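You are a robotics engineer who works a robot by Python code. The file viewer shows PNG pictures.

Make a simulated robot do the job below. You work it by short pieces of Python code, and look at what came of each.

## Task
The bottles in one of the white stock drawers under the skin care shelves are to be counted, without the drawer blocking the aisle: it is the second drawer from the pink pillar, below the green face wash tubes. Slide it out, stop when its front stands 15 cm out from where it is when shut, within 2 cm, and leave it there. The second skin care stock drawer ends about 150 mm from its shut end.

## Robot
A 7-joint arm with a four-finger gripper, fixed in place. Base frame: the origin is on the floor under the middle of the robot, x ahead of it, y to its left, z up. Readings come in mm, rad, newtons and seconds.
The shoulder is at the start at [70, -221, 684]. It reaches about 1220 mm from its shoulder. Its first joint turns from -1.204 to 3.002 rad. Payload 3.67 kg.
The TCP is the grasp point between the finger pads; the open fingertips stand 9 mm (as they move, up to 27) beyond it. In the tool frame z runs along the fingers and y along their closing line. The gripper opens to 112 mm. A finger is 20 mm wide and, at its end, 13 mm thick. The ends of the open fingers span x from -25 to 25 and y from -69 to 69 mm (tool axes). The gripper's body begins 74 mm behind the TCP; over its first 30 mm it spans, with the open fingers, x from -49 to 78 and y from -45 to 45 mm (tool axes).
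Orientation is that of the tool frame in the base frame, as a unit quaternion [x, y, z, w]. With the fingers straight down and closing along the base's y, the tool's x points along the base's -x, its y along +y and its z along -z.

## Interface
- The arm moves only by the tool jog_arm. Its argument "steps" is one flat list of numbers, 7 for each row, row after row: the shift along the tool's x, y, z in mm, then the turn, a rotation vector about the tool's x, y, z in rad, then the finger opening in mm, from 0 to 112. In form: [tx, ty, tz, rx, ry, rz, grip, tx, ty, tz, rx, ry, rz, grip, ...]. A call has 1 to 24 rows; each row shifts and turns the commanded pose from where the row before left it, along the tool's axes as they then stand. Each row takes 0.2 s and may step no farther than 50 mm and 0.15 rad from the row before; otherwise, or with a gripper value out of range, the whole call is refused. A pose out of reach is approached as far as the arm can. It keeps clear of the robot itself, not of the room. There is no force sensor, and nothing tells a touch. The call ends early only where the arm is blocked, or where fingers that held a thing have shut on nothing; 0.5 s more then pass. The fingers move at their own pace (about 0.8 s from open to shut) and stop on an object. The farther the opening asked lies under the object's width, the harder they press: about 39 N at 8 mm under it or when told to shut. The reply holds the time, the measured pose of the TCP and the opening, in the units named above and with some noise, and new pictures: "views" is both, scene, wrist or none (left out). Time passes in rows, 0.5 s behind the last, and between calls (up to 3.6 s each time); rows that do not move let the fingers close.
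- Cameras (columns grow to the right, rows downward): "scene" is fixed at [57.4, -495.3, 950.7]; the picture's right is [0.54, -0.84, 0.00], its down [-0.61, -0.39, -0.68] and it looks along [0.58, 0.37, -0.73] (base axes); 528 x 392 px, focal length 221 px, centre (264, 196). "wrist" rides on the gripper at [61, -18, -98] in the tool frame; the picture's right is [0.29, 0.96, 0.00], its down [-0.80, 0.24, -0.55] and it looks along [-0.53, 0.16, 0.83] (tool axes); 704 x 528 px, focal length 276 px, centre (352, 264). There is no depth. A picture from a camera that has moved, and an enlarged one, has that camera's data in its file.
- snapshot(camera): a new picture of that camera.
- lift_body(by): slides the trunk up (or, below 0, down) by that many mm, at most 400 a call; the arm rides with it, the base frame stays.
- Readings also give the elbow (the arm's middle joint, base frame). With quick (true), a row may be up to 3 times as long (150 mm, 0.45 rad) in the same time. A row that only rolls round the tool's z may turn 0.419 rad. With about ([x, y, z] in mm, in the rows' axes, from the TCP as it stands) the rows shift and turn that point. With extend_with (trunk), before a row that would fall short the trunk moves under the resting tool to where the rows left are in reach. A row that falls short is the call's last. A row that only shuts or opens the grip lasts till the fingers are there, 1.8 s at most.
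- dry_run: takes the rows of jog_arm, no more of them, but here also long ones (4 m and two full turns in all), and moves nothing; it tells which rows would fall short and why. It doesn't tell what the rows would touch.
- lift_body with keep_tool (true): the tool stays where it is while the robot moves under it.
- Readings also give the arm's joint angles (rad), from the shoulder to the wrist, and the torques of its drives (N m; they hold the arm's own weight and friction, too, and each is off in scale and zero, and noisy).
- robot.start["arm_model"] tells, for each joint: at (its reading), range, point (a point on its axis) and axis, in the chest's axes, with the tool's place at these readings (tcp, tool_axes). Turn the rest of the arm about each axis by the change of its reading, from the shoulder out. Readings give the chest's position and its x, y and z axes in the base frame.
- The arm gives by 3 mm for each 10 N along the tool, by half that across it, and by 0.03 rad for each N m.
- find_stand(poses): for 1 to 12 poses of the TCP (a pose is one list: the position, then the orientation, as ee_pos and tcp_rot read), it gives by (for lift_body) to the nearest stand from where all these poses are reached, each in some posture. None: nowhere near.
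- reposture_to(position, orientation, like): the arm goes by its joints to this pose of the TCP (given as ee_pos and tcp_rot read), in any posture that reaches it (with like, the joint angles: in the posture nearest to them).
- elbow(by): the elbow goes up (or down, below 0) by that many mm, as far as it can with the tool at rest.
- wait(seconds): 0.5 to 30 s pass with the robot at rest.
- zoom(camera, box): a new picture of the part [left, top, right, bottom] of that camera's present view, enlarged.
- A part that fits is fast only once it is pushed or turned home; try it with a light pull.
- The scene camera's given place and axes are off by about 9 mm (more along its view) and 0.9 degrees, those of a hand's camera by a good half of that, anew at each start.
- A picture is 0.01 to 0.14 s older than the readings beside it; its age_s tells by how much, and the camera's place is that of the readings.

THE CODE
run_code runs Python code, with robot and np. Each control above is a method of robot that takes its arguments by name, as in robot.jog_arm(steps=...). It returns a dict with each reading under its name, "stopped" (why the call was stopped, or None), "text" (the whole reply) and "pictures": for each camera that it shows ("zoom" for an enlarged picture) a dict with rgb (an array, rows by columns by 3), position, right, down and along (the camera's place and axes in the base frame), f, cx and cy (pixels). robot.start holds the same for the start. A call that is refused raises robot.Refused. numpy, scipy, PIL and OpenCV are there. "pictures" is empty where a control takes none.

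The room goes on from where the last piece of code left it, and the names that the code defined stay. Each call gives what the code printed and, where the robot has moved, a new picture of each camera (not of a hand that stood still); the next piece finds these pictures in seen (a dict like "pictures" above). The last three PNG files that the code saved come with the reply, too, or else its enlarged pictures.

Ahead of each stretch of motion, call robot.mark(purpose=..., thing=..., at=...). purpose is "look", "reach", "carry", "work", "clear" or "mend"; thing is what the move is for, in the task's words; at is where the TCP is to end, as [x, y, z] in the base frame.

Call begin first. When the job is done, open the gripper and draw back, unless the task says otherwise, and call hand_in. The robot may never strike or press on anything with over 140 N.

Request:
begin()

```text
The code runs in /workdir/runs/start0.
time_s: 0.0
ee_pos: [715.5, -162.3, 503.3]
tcp_rot: [0.001, 1.0, 0.0, 0.0]
gripper_width: 112.0
joint angles: [2.531, -0.126, 0.016, 1.881, 0.157, -0.649, -0.04]
joint torques: [38.31, 5.21, 0.51, -11.69, -0.24, 0.09, -0.12]
elbow: [395.9, -155.5, 1088.4]
trunk travel left (down, up): [-132.0, 708.0]
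chest position: [-0.6, -0.4, 684.1]
chest axes: [[1.0, 0.0004, -0.0002], [-0.0004, 1.0, 0.0002], [0.0002, -0.0002, 1.0]]
at 0 s; pictures: scene, wrist
```

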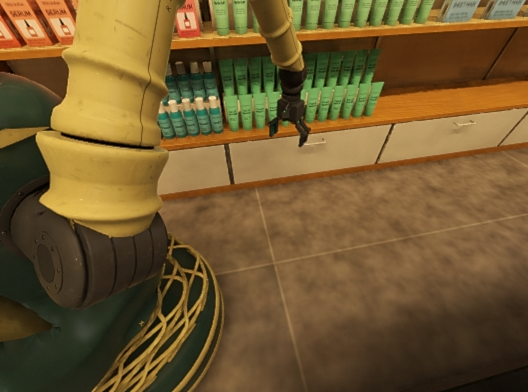

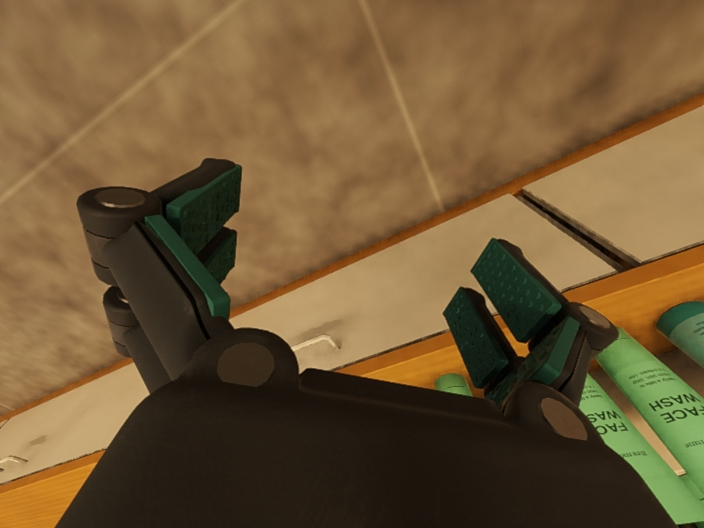

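```python
print(robot.start.keys())
print(robot.start['arm_model'])
for k,p in robot.start['pictures'].items():
    print(k,{a:b for a,b in p.items() if a!='rgb'})
from PIL import Image
z=robot.zoom(camera='scene',box=[220,90,396,220])
Image.fromarray(z['pictures']['zoom']['rgb']).save('a.png')
print({a:b for a,b in z['pictures']['zoom'].items() if a!='rgb'})
s=robot.snapshot(camera='scene')
Image.fromarray(s['pictures']['scene']['rgb']).resize((1584,1176),Image.LANCZOS).save('b.png')
z2=robot.zoom(camera='wrist',box=[260,300,380,390])
Image.fromarray(z2['pictures']['zoom']['rgb']).save('c.png')
```

```text
dict_keys(['stopped', 'text', 'time_s', 'ee_pos', 'tcp_rot', 'gripper_width', 'joint angles', 'joint torques', 'elbow', 'trunk travel left (down, up)', 'chest position', 'chest axes', 'pictures', 'arm_model'])
{'at': [2.53038, -0.12636, 0.01553, 1.88112, 0.15743, -0.64996, -0.04049], 'range': [[-1.15192, 2.96706], [-0.40143, 2.56563], [-2.56563, 2.56563], [0.03491, 2.51327], [-2.86234, 2.86234], [-2.00713, 2.00713], [-3.00197, 3.00197]], 'point': [[69.9, -136.0, 0.1], [69.9, -221.3, 0.1], [158.6, -201.6, 126.9], [395.7, -155.1, 401.6], [517.6, -154.2, 301.3], [715.1, -162.0, 41.5], [715.1, -162.0, -13.5]], 'axis': [[0.0, -1.0, 0.0002], [0.8191, -0.0001, -0.5736], [0.5691, 0.1263, 0.8125], [-0.0851, 0.9919, -0.0946], [0.6051, -0.024, -0.7958], [-0.0401, -0.9992, -0.0004], [0.0005, 0.0004, -1.0]], 'slides': [False, False, False, False, False, False, False], 'tcp': [715.2, -161.9, -180.0], 'tool_axes': [[-1.0, -0.0003, -0.0005], [-0.0003, 1.0, 0.0004], [0.0005, 0.0004, -1.0]]}
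scene {'position': array([  57.4, -495.3,  950.7]), 'right': array([ 0.5401, -0.8416,  0.    ]), 'down': array([-0.6132, -0.3936, -0.6849]), 'along': array([ 0.5764,  0.3699, -0.7286]), 'f': 221.4, 'cx': 264.0, 'cy': 196.0, 'age_s': 0.112}
wrist {'position': array([ 654.7, -179.7,  602.3]), 'right': array([-2.886e-01,  9.575e-01, -3.000e-04]), 'down': array([0.7973, 0.2404, 0.5537]), 'along': array([ 0.5302,  0.1595, -0.8327]), 'f': 276.1, 'cx': 352.0, 'cy': 264.0, 'age_s': 0.025}
{'position': array([  57.4, -495.3,  950.7]), 'right': array([ 0.5401, -0.8416,  0.    ]), 'down': array([-0.6132, -0.3936, -0.6849]), 'along': array([ 0.5764,  0.3699, -0.7286]), 'f': 664.3, 'cx': 132.0, 'cy': 319.0, 'age_s': 0.112}
at 0 s; pictures: a.png, b.png, c.png
```

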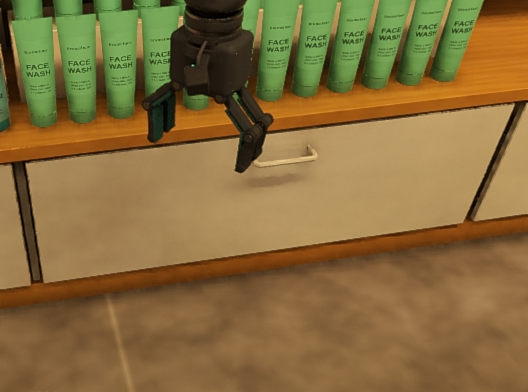

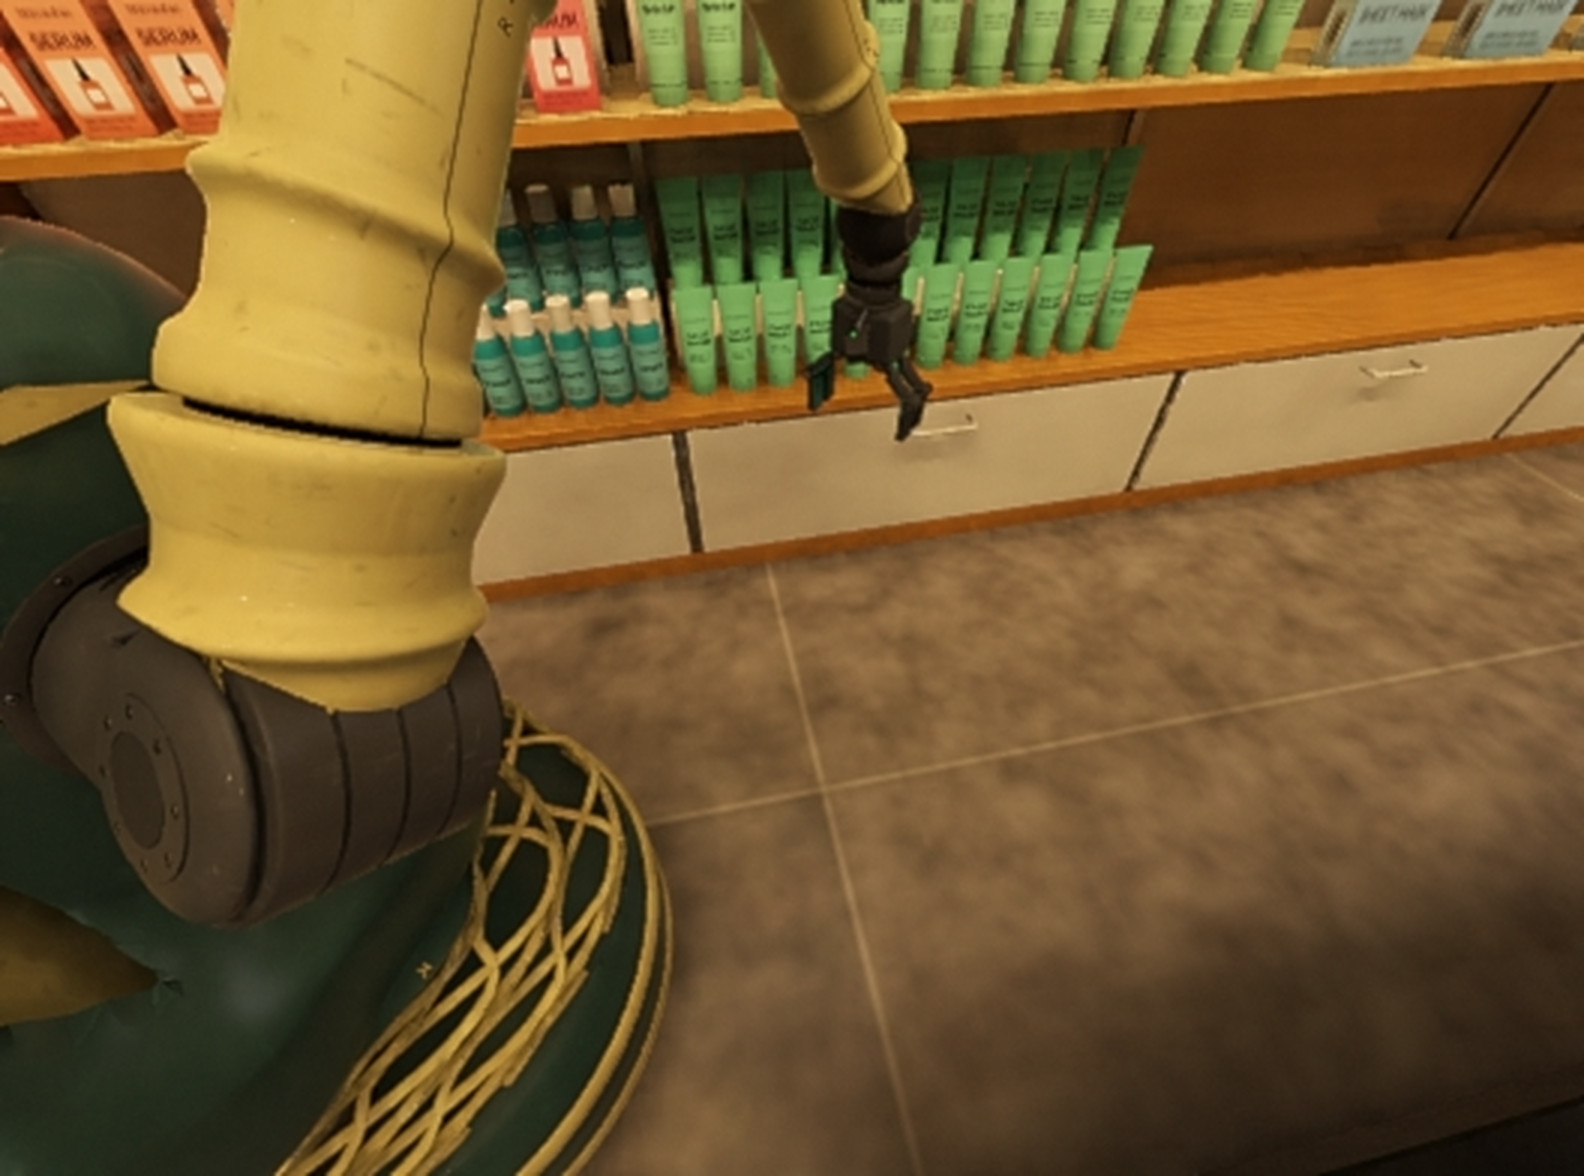

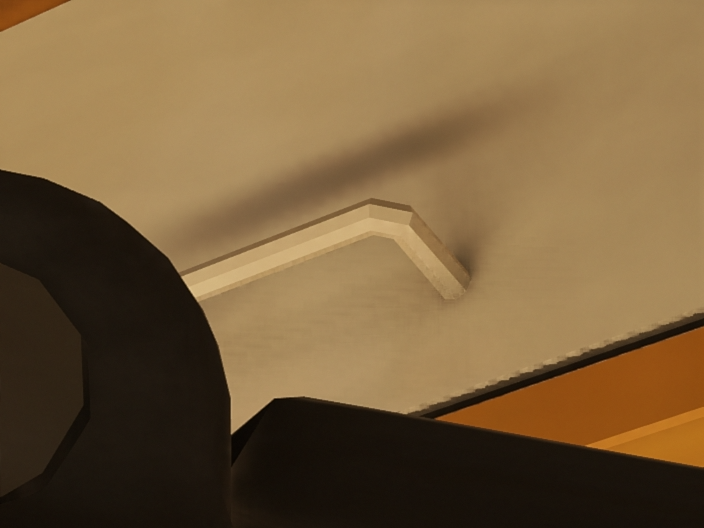

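```python
def ray(p,u,v):
    d=p['along']+p['right']*(u-p['cx'])/p['f']+p['down']*(v-p['cy'])/p['f']
    return np.array(p['position'],float),d/np.linalg.norm(d)
def onz(p,u,v,z=0):
    o,d=ray(p,u,v); return o+d*(z-o[2])/d[2]
def tri(rs):
    A=np.zeros((3,3));b=np.zeros(3)
    for o,d in rs:
        M=np.eye(3)-np.outer(d,d);A+=M;b+=M@o
    x=np.linalg.solve(A,b)
    return x,[round(float(np.linalg.norm(np.cross(x-o,d))),1) for o,d in rs]
def proj(p,x):
    d=np.array(x)-p['position'];return np.array([p['cx']+p['f']*d@p['right']/(d@p['along']),p['cy']+p['f']*d@p['down']/(d@p['along'])])
def zm(cam,box,name):
    z=robot.zoom(camera=cam,box=box)['pictures']['zoom'];Image.fromarray(z['rgb']).save(name);return z
S0=robot.start['pictures']['scene'];W0=robot.start['pictures']['wrist']
za=zm('scene',[210,130,298,196],'a.png')
zb=zm('wrist',[490,160,666,292],'b.png')
zc=zm('scene',[280,115,350,167],'c.png')
for z in (za,zb,zc): print(z['f'],z['cx'],z['cy'],z['rgb'].shape)
```

```text
1315.1 323.4 392.0 (392, 528, 3)
1104.4 -552.0 416.0 (528, 704, 3)
1669.2 -120.5 610.6 (392, 528, 3)
at 0 s; pictures: a.png, b.png, c.png
```

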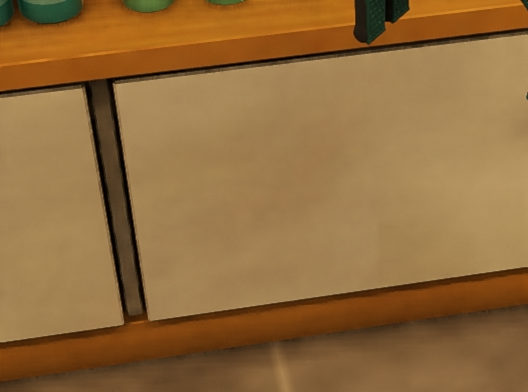

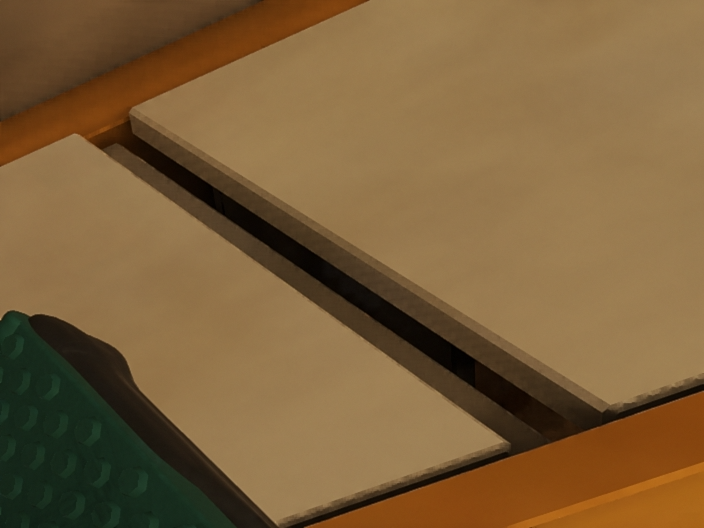

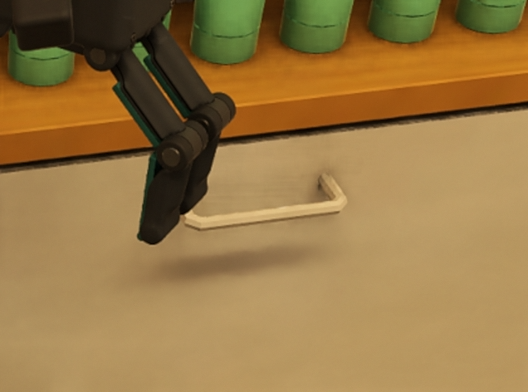

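```python
Z2=z2['pictures']['zoom']
print('top L',tri([ray(za,114,83),ray(zb,510,446)]))
print('bot L',tri([ray(za,148,320),ray(zb,77,134)]))
print('nb top',tri([ray(za,84,87),ray(zb,608,408)]))
print('nb bot',tri([ray(za,123,324),ray(zb,133,108)]))
print('bend',tri([ray(zc,192,222),ray(Z2,392,218)]))
# floor line
for uv in [(490/3,601/3),(770/3,563/3),(1130/3,507/3),(1500/3,453/3)]:
    print('floor scene',onz(S0,*uv))
for uv in [(235,306),(440,211),(700,94)]:
    print('floor wrist',onz(W0,*uv))
for uv in [(770/3,565/3),(822/3,790/3),(915/3,1170/3),(660/3,823/3),(1580/3,645/3)]:
    print('tile scene',onz(S0,*uv))
for uv in [(441,209),(361,0),(243,0),(0,197)]:
    print('tile wrist',onz(W0,*uv))
zd=zm('scene',[350,105,438,171],'a.png')
ze=zm('wrist',[0,380,176,512],'b.png')
zf=zm('scene',[0,0,176,132],'c.png')
```

```text
top L (array([736.37477194, 145.33553802, 349.64945543]), [6.5, 6.5])
bot L (array([742.58341585, 156.05397814,  74.8380841 ]), [10.6, 10.6])
nb top (array([719.10303758, 162.17929692, 349.00802082]), [6.1, 6.1])
nb bot (array([723.01597549, 170.97296838,  78.43968911]), [11.1, 11.1])
bend (array([1075.38078524, -111.14780373,  235.92152622]), [8.7, 8.7])
floor scene [465.89613198 459.05388071   0.        ]
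floor scene [844.11323017  62.80811807   0.        ]
floor scene [ 1.42216240e+03 -5.10591684e+02 -1.13686838e-13]
floor scene [ 2.11681935e+03 -1.21663841e+03  1.13686838e-13]
floor wrist [1277.47248366 -348.45978079    0.        ]
floor wrist [837.59734644  88.73401012   0.        ]
floor wrist [488.23771966 445.34002919   0.        ]
tile scene [ 8.39321138e+02  5.95767188e+01 -1.13686838e-13]
tile scene [ 477.80969372 -279.98994821    0.        ]
tile scene [ 156.92968599 -588.91534963    0.        ]
tile scene [ 304.25605032 -105.69159203    0.        ]
tile scene [ 1463.50463088 -1295.03156079     0.        ]
tile wrist [ 8.32463303e+02  8.86947306e+01 -1.13686838e-13]
tile wrist [ 547.88661356 -197.01231484    0.        ]
tile wrist [ 602.42001257 -377.97498811    0.        ]
tile wrist [1093.74433672 -877.24860713    0.        ]
at 0 s; pictures: a.png, b.png, c.png
```

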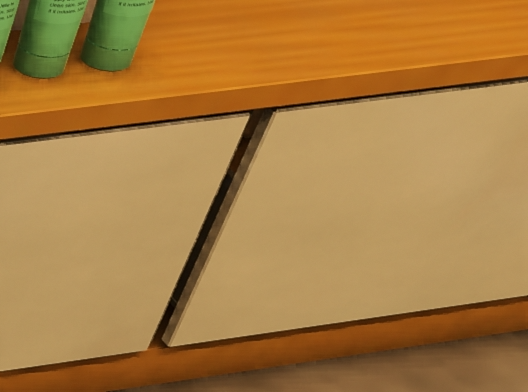

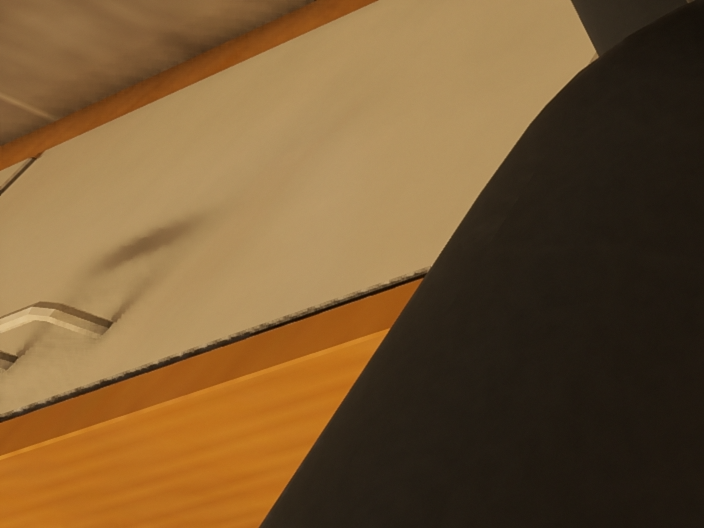

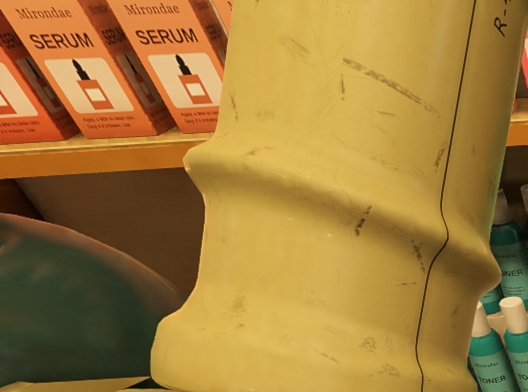

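```python
from scipy.optimize import least_squares
from scipy.spatial.transform import Rotation as Rot
def adj(p,e):
    R=Rot.from_rotvec(e[3:]).as_matrix();q=dict(p)
    q['position']=p['position']+e[:3]
    for k in('right','down','along'):q[k]=R@p[k]
    return q
def fr(a):
    return np.array([np.cos(a),np.sin(a),0]),np.array([np.sin(a),-np.cos(a),0])
UP=np.array([0,0,1.])
def lineres(p,A,B,uv):
    a=proj(p,A);b=proj(p,B);t=(b-a)/np.linalg.norm(b-a);d=np.array(uv)-a
    return (t[0]*d[1]-t[1]*d[0])
def res(x):
    a,D,sL,sR,zt,zb_,Dp,zh,so,hl,gap=x[:11];es=x[11:17];ew=x[17:23]
    n,t=fr(a);P=lambda d,s,z:n*d+t*s+UP*z
    sc=(sL+sR)/2
    r=[]
    def pt(p,e,X,uv,sg=.002): r.extend((proj(adj(p,e),X)-uv)/p['f']/sg)
    def ln(p,e,A,B,uv,sg=.003): r.append(lineres(adj(p,e),A,B,uv)/p['f']/sg)
    pt(za,es,P(D,sL,zt),(114,83));pt(zb,ew,P(D,sL,zt),(510,446))
    pt(za,es,P(D,sL,zb_),(148,320));pt(zb,ew,P(D,sL,zb_),(77,134))
    pt(za,es,P(D,sL-gap,zt),(84,87));pt(zb,ew,P(D,sL-gap,zt),(608,408))
    pt(za,es,P(D,sL-gap,zb_),(123,324));pt(zb,ew,P(D,sL-gap,zb_),(133,108))
    pt(zd,es,P(D,sR,zt),(249,116));pt(zd,es,P(D,sR,zb_),(146,351))
    pt(zc,es,P(D,sc+hl,zh),(324,180));pt(zc,es,P(D-so+3,sc+hl-3,zh),(340,204))
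    pt(zc,es,P(D-so+3,sc-hl+3,zh),(192,222))
    pt(Z2,ew,P(D-so+3,sc-hl+3,zh),(392,218));pt(Z2,ew,P(D,sc-hl,zh),(457,290))
    for uv in [(0,381),(275,341),(527,303)]: ln(za,es,P(Dp,400,0),P(Dp,900,0),uv)
    for uv in [(235,306),(440,211),(700,94)]: ln(W0,ew,P(Dp,400,0),P(Dp,900,0),uv,.005)
    r.extend(es[:3]/7);r.extend(es[3:]/.011);r.extend(ew[:3]/4);r.extend(ew[3:]/.007)
    return np.array(r)
x0=np.r_[np.radians(44.8),630,410,1250,350,75,650,300,35,60,25,np.zeros(12)]
f=least_squares(res,x0,x_scale='jac')
np.set_printoptions(precision=3,suppress=True)
print(np.degrees(f.x[0]),f.x,f.cost);print(np.sqrt(np.diag(np.linalg.inv(f.jac.T@f.jac))))
a,D,sL,sR,zt,zb_,Dp,zh,so,hl,gap=f.x[:11];n,t=fr(a);ES=f.x[11:17]
H=n*(D-so)+t*(sL+sR)/2+UP*zh;print('handle',H)
print(onz(S0,400,388),onz(S0,527,360))
```

```text
44.767733641004746 [   0.781  660.141  396.796 1292.996  329.1     55.012  662.197  294.077
   36.492   56.989   26.271   -0.971    3.243    1.525    0.01     0.002
    0.013    0.317   -1.059   -0.47     0.003   -0.002   -0.003] 5.8322716262470555
[0.007 7.01  5.174 9.445 4.436 6.763 7.243 4.747 1.528 1.431 0.719 6.216
 5.929 5.711 0.004 0.004 0.006 3.859 3.811 3.333 0.005 0.003 0.006]
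handle [1037.776 -160.653  294.077]
[ 327.968 -846.384    0.   ] [  644.897 -1204.047     0.   ]
at 0 s; pictures: none, as the robot has not moved
```

```python
def toolR(a,pitch=0,sgn=1):
    n,t=fr(a);zt_=n*np.cos(pitch)-UP*np.sin(pitch);y=sgn*(UP*np.cos(pitch)+n*np.sin(pitch))
    return Rot.from_matrix(np.c_[np.cross(y,zt_),y,zt_])
def rows(p0,R0,poses):
    out=[];p=np.array(p0,float);R=R0
    for q,Q,g in poses:
        out+=list(R.inv().apply(q-p))+list((R.inv()*Q).as_rotvec())+[g];p=q;R=Q
    return [float(v) for v in out]
def ease(N): 
    u=np.arange(1,N+1)/N;return u*u*(3-2*u)
p0=np.array(robot.start['ee_pos']);R0=Rot.from_quat(robot.start['tcp_rot'])
AM=robot.start['arm_model']
def fk(q,ch=np.array([0,0,684.])):
    R=Rot.identity();T=np.zeros(3);pts=[]
    for i in range(7):
        P=np.array(AM['point'][i]);ax=np.array(AM['axis'][i])
        pts.append(R.apply(P)+T+ch)
        r=Rot.from_rotvec(ax*(q[i]-AM['at'][i]))
        T=R.apply(P-r.apply(P))+T;R=R*r
    return R.apply(AM['tcp'])+T+ch,R*Rot.from_matrix(np.array(AM['tool_axes']).T),np.array(pts)
lo,hi=np.array(AM['range']).T
def ik(p,R,q0):
    def r(q):
        a_,b_,_=fk(q);return np.r_[(a_-p),300*(b_*R.inv()).as_rotvec(),3*(q-q0)]
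    return least_squares(r,q0,bounds=(lo,hi)).x
for pitch in (0,.25):
  for sg in (1,-1):
    RG=toolR(a,pitch,sg);zt_=RG.apply([0,0,1])
    pre=H-110*zt_
    rv=(R0.inv()*RG).as_rotvec()
    poses=[(p0+(pre-p0)*u,R0*Rot.from_rotvec(rv*u),112-62*u) for u in ease(18)]
    allp=poses+[(H,RG,50),(H-150*n,RG,50),(H-150*n-80*zt_,RG,50)]
    print(pitch,sg,np.linalg.norm(rv),robot.dry_run(steps=rows(p0,R0,allp))['text'])
    q=np.array(AM['at'])
    for i,(p,R,g) in enumerate(allp):
        q=ik(p,R,q)
        if i>=17: print('  ',q,fk(q)[2][3])
```

```text
0 1 1.7185063575275525 every row is in reach
   [ 1.068  0.814  1.593  1.274  0.733 -0.501 -1.035] [ 406.507 -574.297  500.228]
   [ 1.129  0.603  1.557  1.039  0.715 -0.505 -0.969] [ 475.59  -486.091  491.696]
   [ 1.051  0.885  1.593  1.34   0.74  -0.515 -1.051] [ 380.901 -600.392  507.213]
   [ 1.015  1.018  1.59   1.447  0.741 -0.558 -1.066] [ 328.657 -644.754  524.553]
0 -1 2.592170691695008 every row is in reach
   [ 1.637 -0.05  -0.443  1.274 -0.673  1.587 -1.   ] [ 591.057 -210.825  685.883]
   [ 1.578 -0.095 -0.409  1.039 -0.635  1.39  -0.927] [ 589.156 -186.424  654.548]
   [ 1.649 -0.028 -0.46   1.34  -0.694  1.651 -1.023] [ 591.1   -222.76   692.199]
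   [ 1.659  0.02  -0.502  1.447 -0.739  1.776 -1.065] [ 590.217 -249.493  697.995]
0.25 1 1.5069337572692216 every row is in reach
   [ 1.3    0.854  1.372  1.38   0.573 -0.269 -0.753] [ 423.082 -589.879  578.583]
   [ 1.291  0.629  1.354  1.12   0.578 -0.305 -0.711] [ 492.22  -498.161  554.82 ]
   [ 1.238  0.914  1.401  1.413  0.573 -0.298 -0.801] [ 395.013 -611.057  565.302]
   [ 1.258  1.062  1.376  1.544  0.553 -0.317 -0.795] [ 338.886 -657.782  590.003]
0.25 -1 2.525972019185012 every row is in reach
   [ 1.821  0.045 -0.277  1.38  -0.986  1.259 -1.039] [ 581.433 -254.441  778.736]
   [ 1.704 -0.018 -0.233  1.12  -0.952  1.111 -0.938] [ 590.068 -220.235  717.898]
   [ 1.793  0.081 -0.292  1.413 -0.996  1.316 -1.089] [ 582.27  -273.974  764.237]
   [ 1.852  0.135 -0.348  1.544 -1.05   1.412 -1.139] [ 572.866 -303.486  793.606]
at 0 s; pictures: scene, wrist
```

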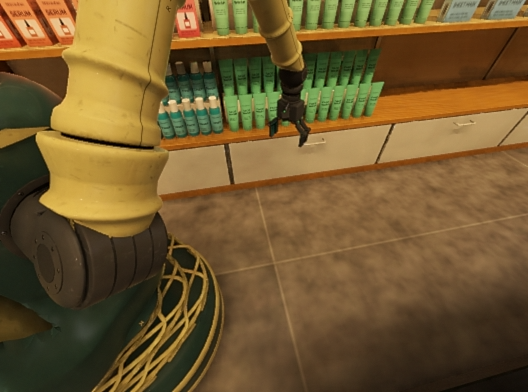

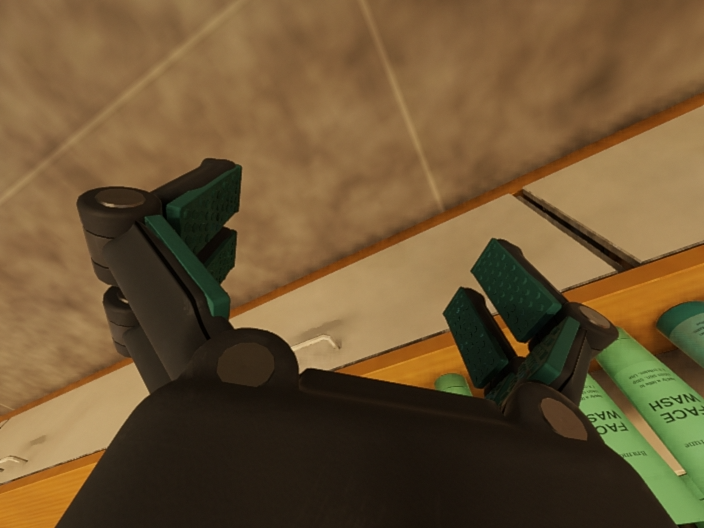

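```python
zg=robot.zoom(camera='scene',box=[300,260,528,392])['pictures']['zoom']
Image.fromarray((255*(zg['rgb']/255.)**.5).astype('uint8')).resize((1056,2*zg['rgb'].shape[0])).save('a.png')
```

```text
at 0 s; pictures: a.png
```

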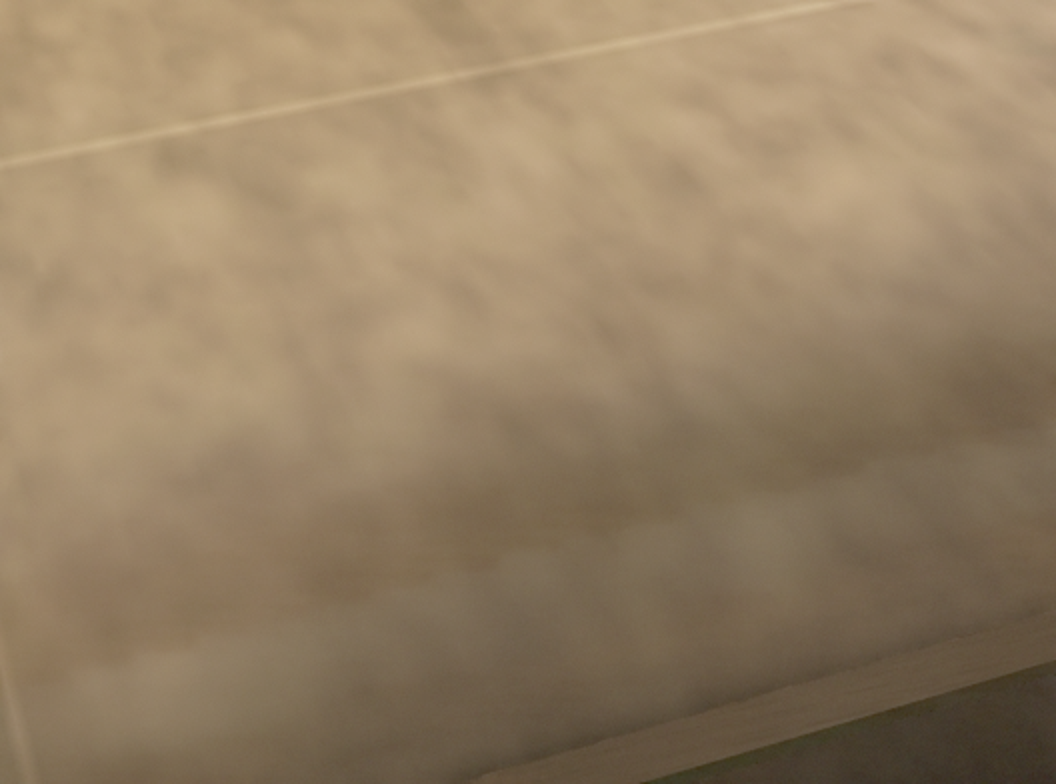

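```python
RG=toolR(a,0,1);pre=H-95*n
rv=(R0.inv()*RG).as_rotvec()
poses=[(p0+(pre-p0)*u,R0*Rot.from_rotvec(rv*u),112-62*u) for u in ease(18)]
robot.mark(purpose='reach',thing='handle of the second skin care stock drawer',at=[float(v) for v in pre])
r1=robot.jog_arm(steps=rows(p0,R0,poses),views='both')
print(pre,RG.as_quat());print(r1['text'])
```

```text
[ 970.329 -227.555  294.077] [0.272 0.653 0.653 0.272]
time_s: 4.1
ee_pos: [970.4, -226.8, 293.5]
tcp_rot: [0.272, 0.653, 0.654, 0.268]
gripper_width: 50.5
joint angles: [1.227, 0.771, 1.321, 1.243, 1.0, -0.592, -1.162]
joint torques: [44.66, 8.51, 18.07, 1.45, 0.23, -1.47, -0.12]
elbow: [442.1, -559.0, 545.0]
joints allow a turn about the tool's z of: [4.189, -2.967]
trunk travel left (down, up): [-132.0, 708.0]
chest position: [0.1, -0.1, 686.0]
chest axes: [[1.0, -0.0001, -0.0004], [0.0001, 1.0, 0.0006], [0.0004, -0.0006, 1.0]]
at 4 s; pictures: scene, wrist
```

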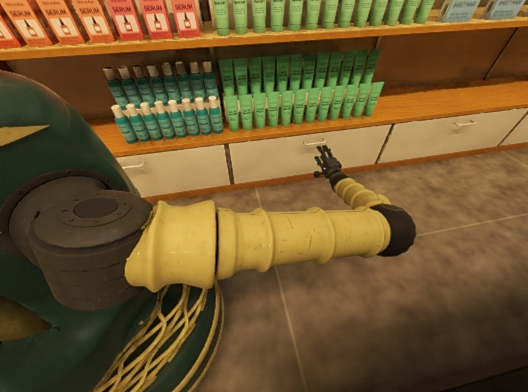

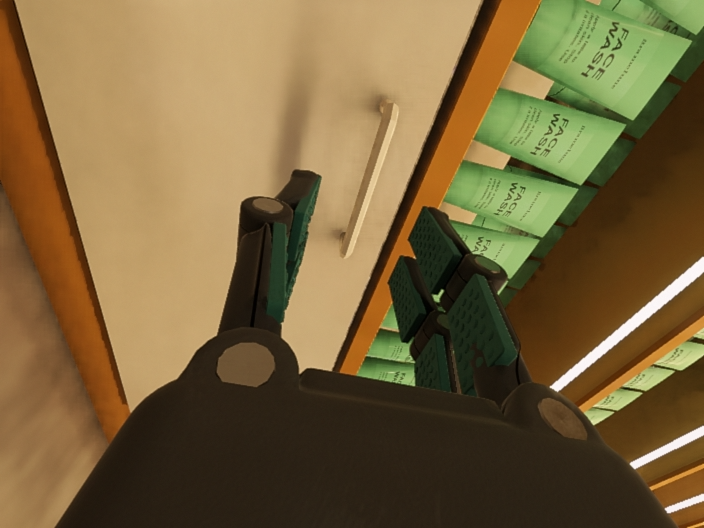

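```python
W1=seen['wrist']
zh1=zm('wrist',[260,90,500,270],'a.png')
zs1=zm('scene',[280,115,368,181],'b.png')
zs2=zm('scene',[0,20,240,200],'c.png')
n,t=fr(a);sc=(sL+sR)/2
for nm,X in [('footL',n*D+t*(sc-hl)+UP*zh),('bendL',n*(D-so+3)+t*(sc-hl+3)+UP*zh),('bendR',n*(D-so+3)+t*(sc+hl-3)+UP*zh),('footR',n*D+t*(sc+hl)+UP*zh)]:
    print(nm,proj(zh1,X),proj(adj(zs1,ES),X))
```

```text
footL [341.695  18.414] [138.939 154.361]
bendL [348.989  41.287] [154.16  174.576]
bendR [219.352 469.457] [269.909 160.173]
footR [222.396 423.475] [258.955 139.697]
at 4 s; pictures: a.png, b.png, c.png
```

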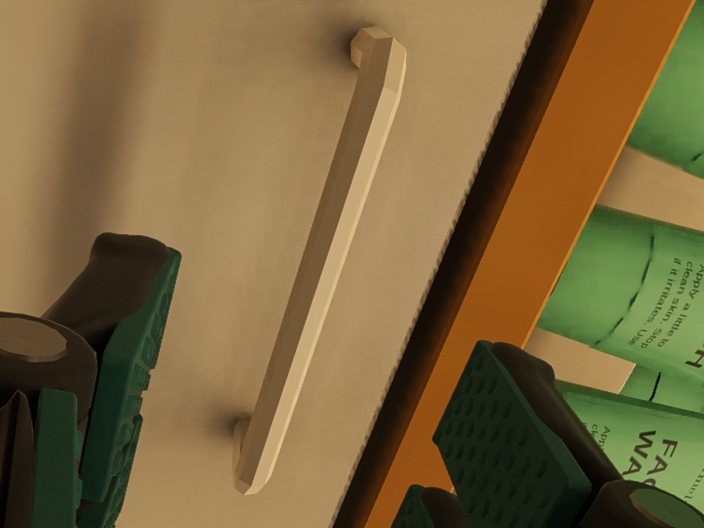

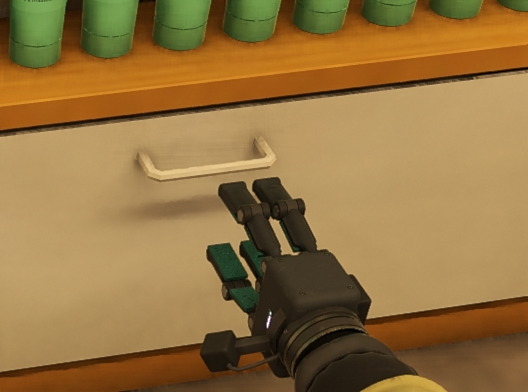

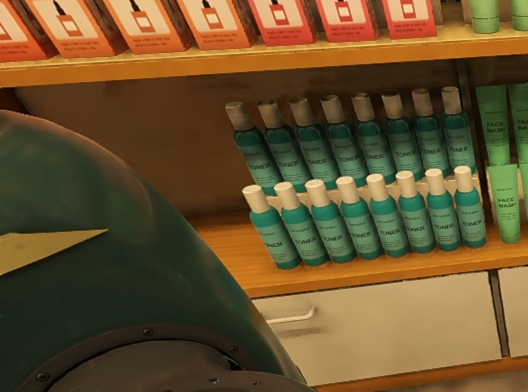

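```python
R1=Rot.from_quat(r1['tcp_rot']);p1=np.array(r1['ee_pos'])
def res2(x):
    r=list(res(x[:23]));ztip=x[23]
    a,D,sL,sR,zt,zb_,Dp,zh,so,hl,gap=x[:11];es=x[11:17];ew0=x[17:23]
    dR=R1*R0.inv();ew=np.r_[dR.apply(ew0[:3]),dR.apply(ew0[3:])]
    n,t=fr(a);P=lambda d,s,z:n*d+t*s+UP*z;sc=(sL+sR)/2
    def pt(p,e,X,uv,sg=.002): r.extend((proj(adj(p,e),X)-uv)/p['f']/sg)
    def ln(p,e,A,B,uv,sg=.004): r.append(lineres(adj(p,e),A,B,uv)/p['f']/sg)
    for X,u,v in [(P(D,sc-hl,zh),(368,47),(143,157)),(P(D-so+3,sc-hl+3,zh),(383,65),(155,174)),(P(D-so+3,sc+hl-3,zh),(252,478),(270,160)),(P(D,sc+hl,zh),(247,432),(258,142))]:
        pt(zh1,ew,X,u,.005);pt(zs1,es,X,v)
    for uv in [(543,0),(335,527)]: ln(zh1,ew,P(D,800,zt),P(D,900,zt),uv)
    for uv in [(21,0),(130,410)]: ln(W1,ew,P(D,800,zb_),P(D,900,zb_),uv)
    pt(zs1,es,p1+R1.apply([15,33,ztip]),(231,185),.003);pt(zs1,es,p1+R1.apply([-15,33,ztip]),(266,180),.003)
    pt(zh1,ew,p1+R1.apply([25,25.25,ztip]),(478,342),.012);pt(zh1,ew,p1+R1.apply([5,25.25,ztip]),(433,440),.012)
    pt(zh1,ew,p1+R1.apply([25,-25.25,ztip]),(182,252),.012)
    r.append((ztip-24)/2)
    return np.array(r)
f2=least_squares(res2,np.r_[f.x,24],x_scale='jac')
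print(np.degrees(f2.x[0]),f2.x,f2.cost);print(np.sqrt(np.diag(np.linalg.inv(f2.jac.T@f2.jac))));print(f2.fun[-31:])
a2,D,sL,sR,zt,zb_,Dp,zh,so,hl,gap=f2.x[:11];n2,t2=fr(a2);ES=f2.x[11:17]
H2=n2*(D-so)+t2*(sL+sR)/2+UP*zh;print('handle',H2,'in tool',R1.inv().apply(H2-p1))
```

```text
44.82939227585763 [   0.782  654.465  396.471 1292.359  337.251   65.232  662.284  299.914
   35.504   56.429   26.317   -7.067    3.404    3.793    0.011   -0.001
    0.011   -3.654   -4.19     7.177    0.005    0.      -0.004   23.846] 17.605378153479545
[0.004 3.434 3.026 3.232 0.895 1.82  4.504 0.838 1.152 0.577 0.668 4.79
 5.126 4.845 0.004 0.004 0.004 1.022 1.069 1.192 0.004 0.002 0.003 1.583]
[ 0.709 -0.901 -1.071 -0.577 -0.111  1.057  0.076  0.382 -0.398 -0.343
 -0.15   0.276  0.584  0.009  0.355 -0.408  0.638 -0.922 -1.194  1.087
  0.08   0.775 -0.217  0.969  0.063 -0.66  -0.139 -0.306  0.117 -0.352
 -0.077]
handle [1034.284 -162.5    299.914] in tool [ 0.168  6.49  90.634]
at 4 s; pictures: none, as the robot has not moved
```

```python
G=H2-6*n
poses=[(pre+(G-pre)*u,RG,50-14*u) for u in ease(6)]
robot.mark(purpose='reach',thing='handle of the second skin care stock drawer',at=[float(v) for v in G])
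r2=robot.jog_arm(steps=rows(pre,RG,poses),views='both')
print(G);print(r2['text'])
zh2=zm('wrist',[220,20,560,400],'a.png')
zs3=zm('scene',[280,115,368,181],'b.png')
R2=Rot.from_quat(r2['tcp_rot']);dR=R2*R0.inv();ew=np.r_[dR.apply(f2.x[17:20]),dR.apply(f2.x[20:23])]
sc=(sL+sR)/2
for nm,X in [('footL',n2*D+t2*(sc-hl)+UP*zh),('bendL',n2*(D-so+3)+t2*(sc-hl+3)+UP*zh),('bendR',n2*(D-so+3)+t2*(sc+hl-3)+UP*zh),('footR',n2*D+t2*(sc+hl)+UP*zh)]:
    print(nm,proj(adj(zh2,ew),X),proj(zh2,X))
```

```text
[1030.024 -166.726  299.914]
time_s: 5.8
ee_pos: [1029.7, -163.3, 299.2]
tcp_rot: [0.27, 0.652, 0.654, 0.271]
gripper_width: 36.8
joint angles: [1.246, 0.609, 1.319, 1.068, 0.997, -0.578, -1.107]
joint torques: [48.68, 5.21, 16.87, -0.07, 0.18, -1.56, -0.11]
elbow: [492.9, -488.4, 536.5]
joints allow a turn about the tool's z of: [4.189, -2.967]
trunk travel left (down, up): [-132.0, 708.0]
chest position: [0.1, -0.1, 686.0]
chest axes: [[1.0, -0.0001, -0.0003], [0.0001, 1.0, 0.0005], [0.0003, -0.0005, 1.0]]
footL [352.972 141.044] [349.31  127.764]
bendL [364.147 167.782] [359.83  153.152]
bendR [267.424 435.698] [258.226 441.575]
footR [270.021 389.111] [262.746 391.851]
at 6 s; pictures: scene, wrist, a.png, b.png
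```

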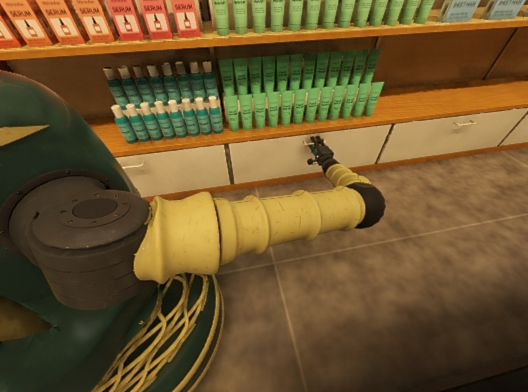

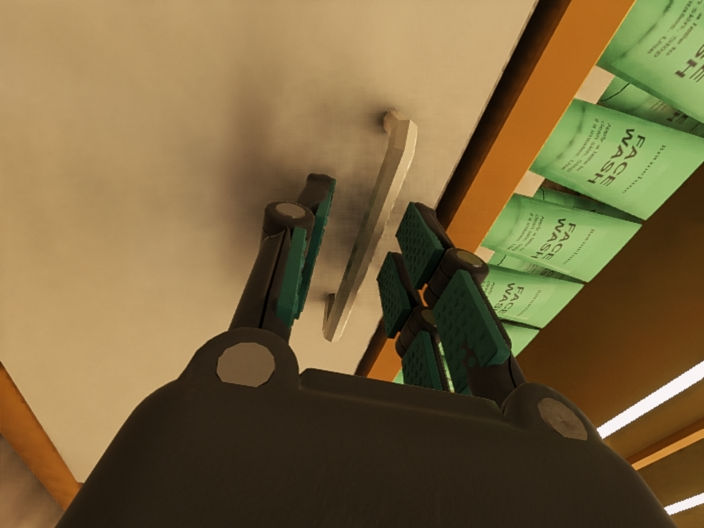

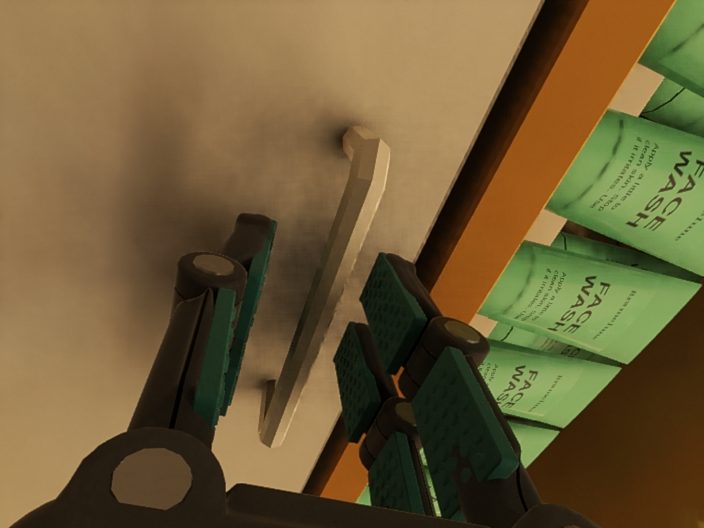

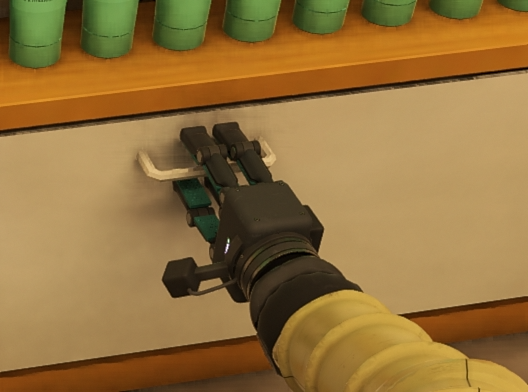

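```python
robot.mark(purpose='reach',thing='handle of the second skin care stock drawer',at=[float(v) for v in G])
r3=robot.jog_arm(steps=[0,0,0,0,0,0,0],views='both')
print(r3['text'])
zs4=zm('scene',[280,115,368,181],'b.png')
za4=zm('scene',[210,130,298,196],'a.png')
```

```text
time_s: 6.7
ee_pos: [1030.7, -163.4, 298.8]
tcp_rot: [0.27, 0.652, 0.654, 0.271]
gripper_width: 9.1
joint angles: [1.246, 0.611, 1.319, 1.072, 0.998, -0.578, -1.108]
joint torques: [50.69, 5.4, 17.86, 0.54, 0.47, -1.5, -0.29]
elbow: [489.0, -488.6, 535.5]
joints allow a turn about the tool's z of: [4.189, -2.967]
trunk travel left (down, up): [-132.0, 708.0]
chest position: [0.1, -0.1, 686.0]
chest axes: [[1.0, 0.0, -0.0003], [0.0, 1.0, 0.0006], [0.0003, -0.0006, 1.0]]
at 7 s; pictures: scene, wrist, b.png, a.png
```

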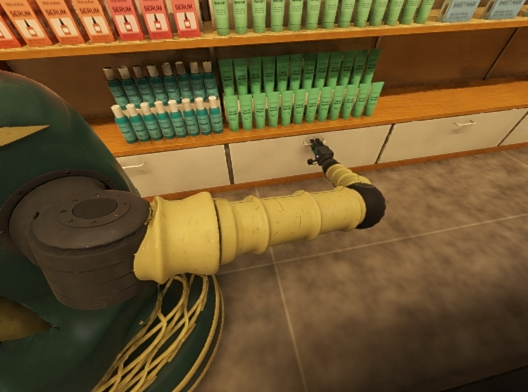

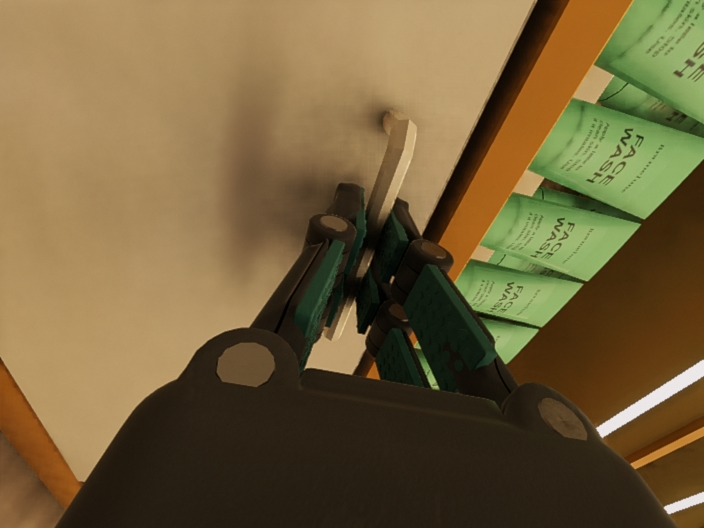

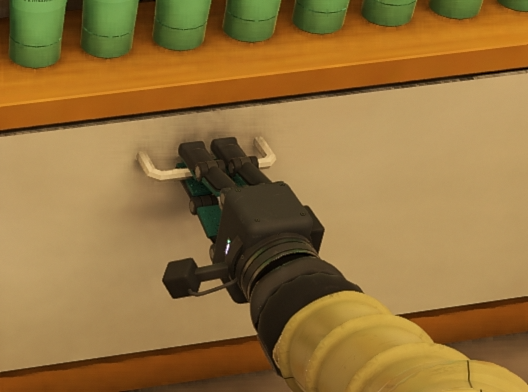

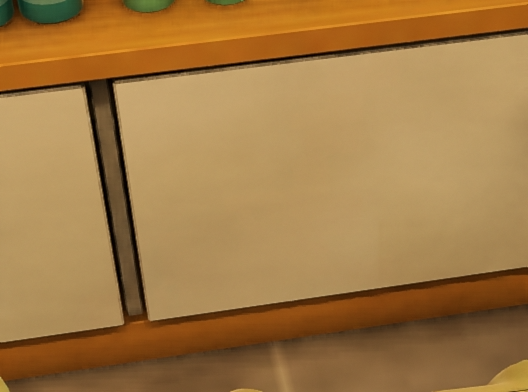

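```python
E=G-151*n
poses=[(G+(E-G)*u,RG,0) for u in ease(15)]
robot.mark(purpose='work',thing='second skin care stock drawer',at=[float(v) for v in E])
r4=robot.jog_arm(steps=rows(G,RG,poses),views='both')
print(r4['text'])
d=np.array(r4['ee_pos'])-r3['ee_pos'];print(d@n,d@t,d[2])
zs5=zm('scene',[220,110,420,230],'a.png')
zs6=zm('scene',[280,125,368,191],'b.png')
za6=zm('scene',[210,150,298,216],'c.png')
```

```text
time_s: 10.0
ee_pos: [922.4, -271.3, 299.0]
tcp_rot: [0.27, 0.652, 0.654, 0.271]
gripper_width: 9.1
joint angles: [1.222, 0.892, 1.319, 1.363, 0.988, -0.606, -1.189]
joint torques: [40.81, 11.47, 18.62, -0.22, 0.66, -1.16, -0.2]
elbow: [396.8, -603.7, 557.7]
joints allow a turn about the tool's z of: [4.189, -2.967]
trunk travel left (down, up): [-132.0, 708.0]
chest position: [0.1, -0.1, 686.0]
chest axes: [[1.0, 0.0, -0.0003], [0.0, 1.0, 0.0006], [0.0003, -0.0006, 1.0]]
-152.8763765424643 0.33689055595516193 0.19999999999998863
at 10 s; pictures: scene, wrist, a.png, b.png, c.png
```

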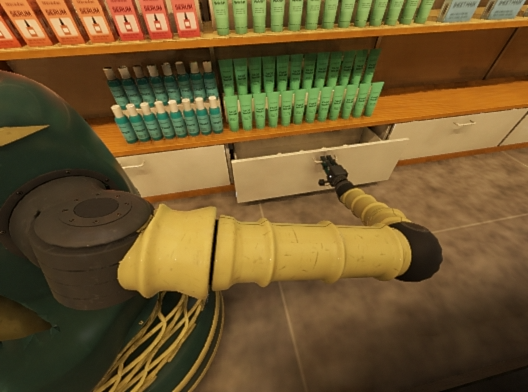

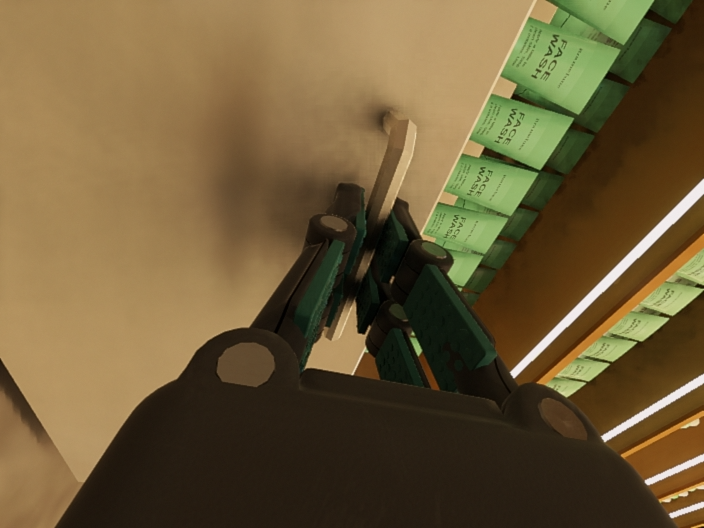

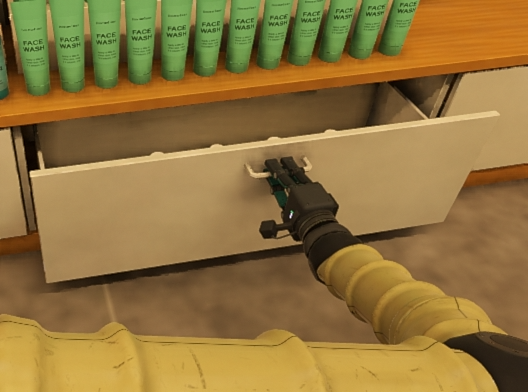

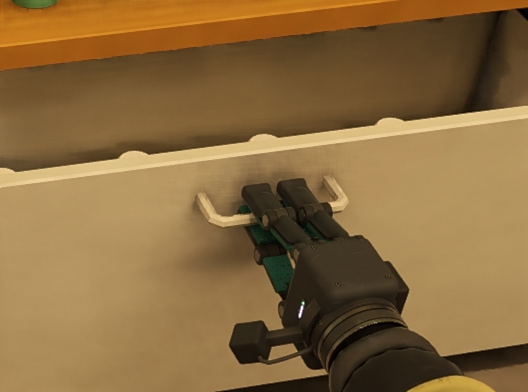

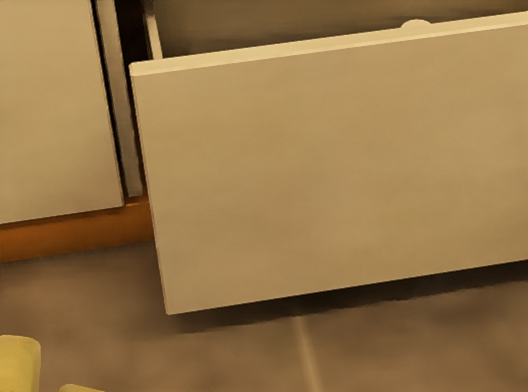

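```python
print('top',(onz(adj(za4,ES),114,83,zt)-onz(adj(za6,ES),131,76,zt))@n,'bottom',(onz(adj(za4,ES),148,320,zb_)-onz(adj(za6,ES),168,314,zb_))@n)
B=E-100*n
q=ik(B,RG,np.array(r4['joint angles']));el=fk(q)[2][3];print(q,el,el@n)
poses=[(E,RG,40)]+[(E+(B-E)*u,RG,40+72*u) for u in ease(7)]
print(robot.dry_run(steps=rows(E,RG,poses))['text'])
```

```text
top 154.2418024929455 bottom 153.12824222345841
[ 1.215  1.061  1.289  1.493  0.952 -0.653 -1.191] [ 333.104 -657.935  575.483] -226.84715306844828
every row is in reach
at 10 s; pictures: scene, wrist
```

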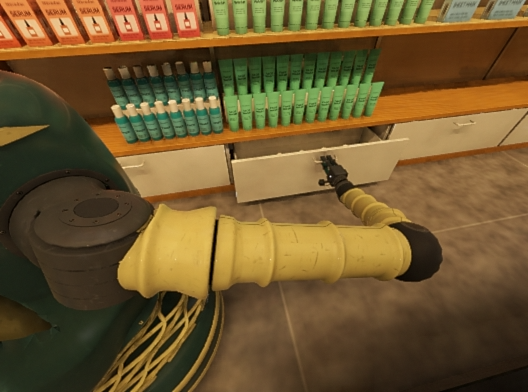

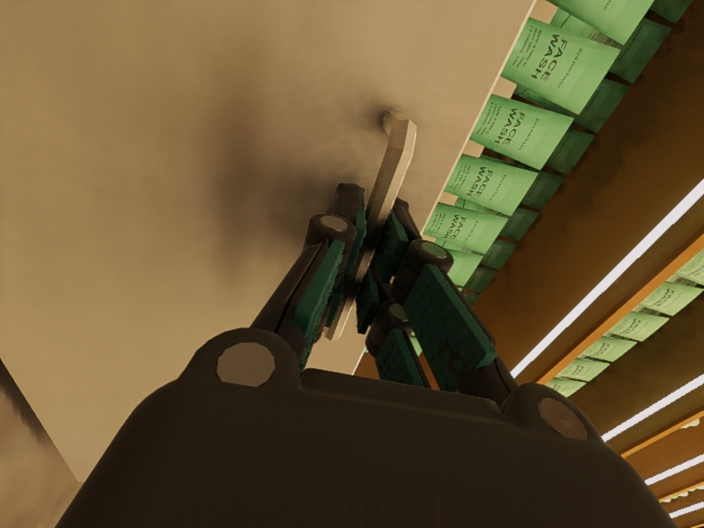

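```python
B=E-90*n
poses=[(E,RG,40)]+[(E+(B-E)*u,RG,40+72*u) for u in ease(7)]
robot.mark(purpose='clear',thing='handle of the second skin care stock drawer',at=[float(v) for v in B])
r5=robot.jog_arm(steps=rows(E,RG,poses),views='both')
print(r5['text'])
za7=zm('scene',[210,150,298,216],'c.png')
zs7=zm('scene',[220,110,420,230],'a.png')
```

```text
time_s: 12.3
ee_pos: [858.1, -336.2, 300.3]
tcp_rot: [0.271, 0.653, 0.654, 0.269]
gripper_width: 111.6
joint angles: [1.218, 1.042, 1.286, 1.48, 0.953, -0.651, -1.187]
joint torques: [36.85, 10.78, 17.62, 1.25, 0.09, -1.61, -0.07]
elbow: [341.9, -651.6, 574.3]
joints allow a turn about the tool's z of: [4.363, -2.793]
trunk travel left (down, up): [-132.0, 708.0]
chest position: [0.1, -0.2, 686.0]
chest axes: [[1.0, 0.0001, -0.0003], [-0.0001, 1.0, 0.0008], [0.0003, -0.0008, 1.0]]
at 12 s; pictures: scene, wrist, c.png, a.png
```

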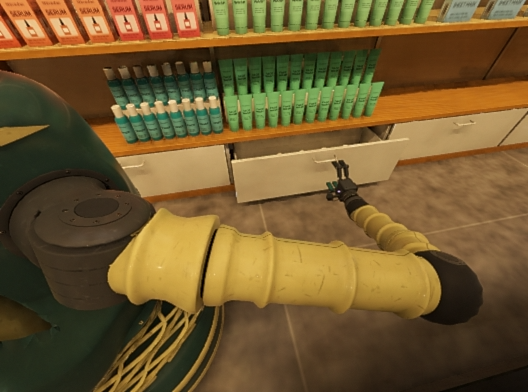

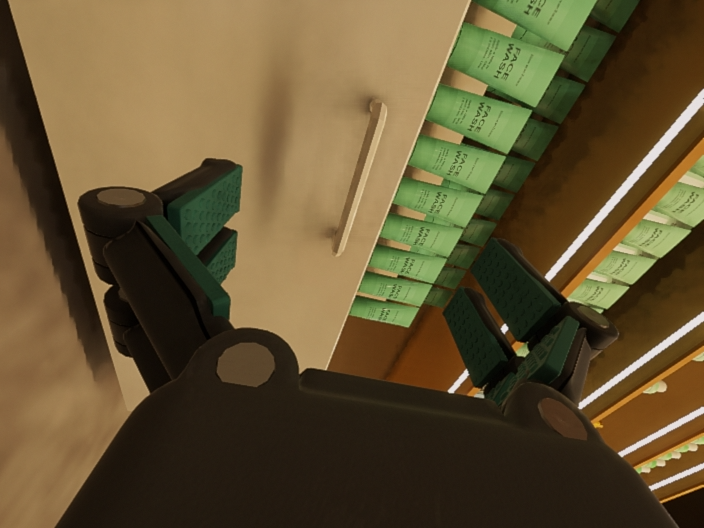

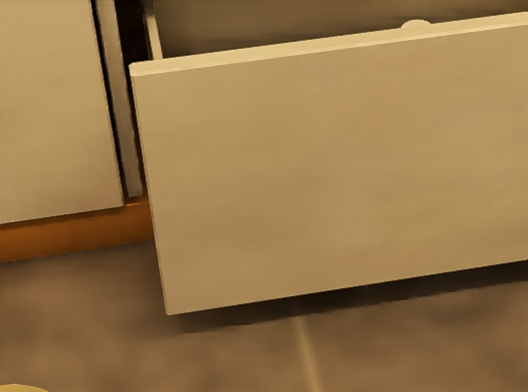

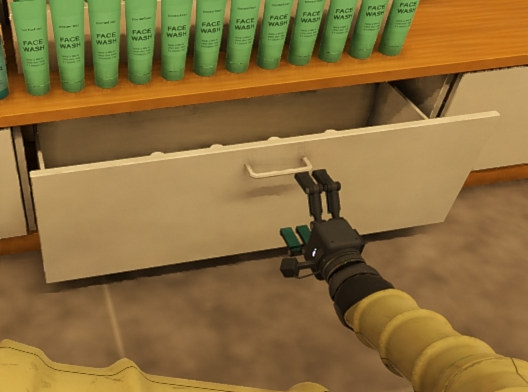

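Request:
hand_in()

```text
Handed in.
```

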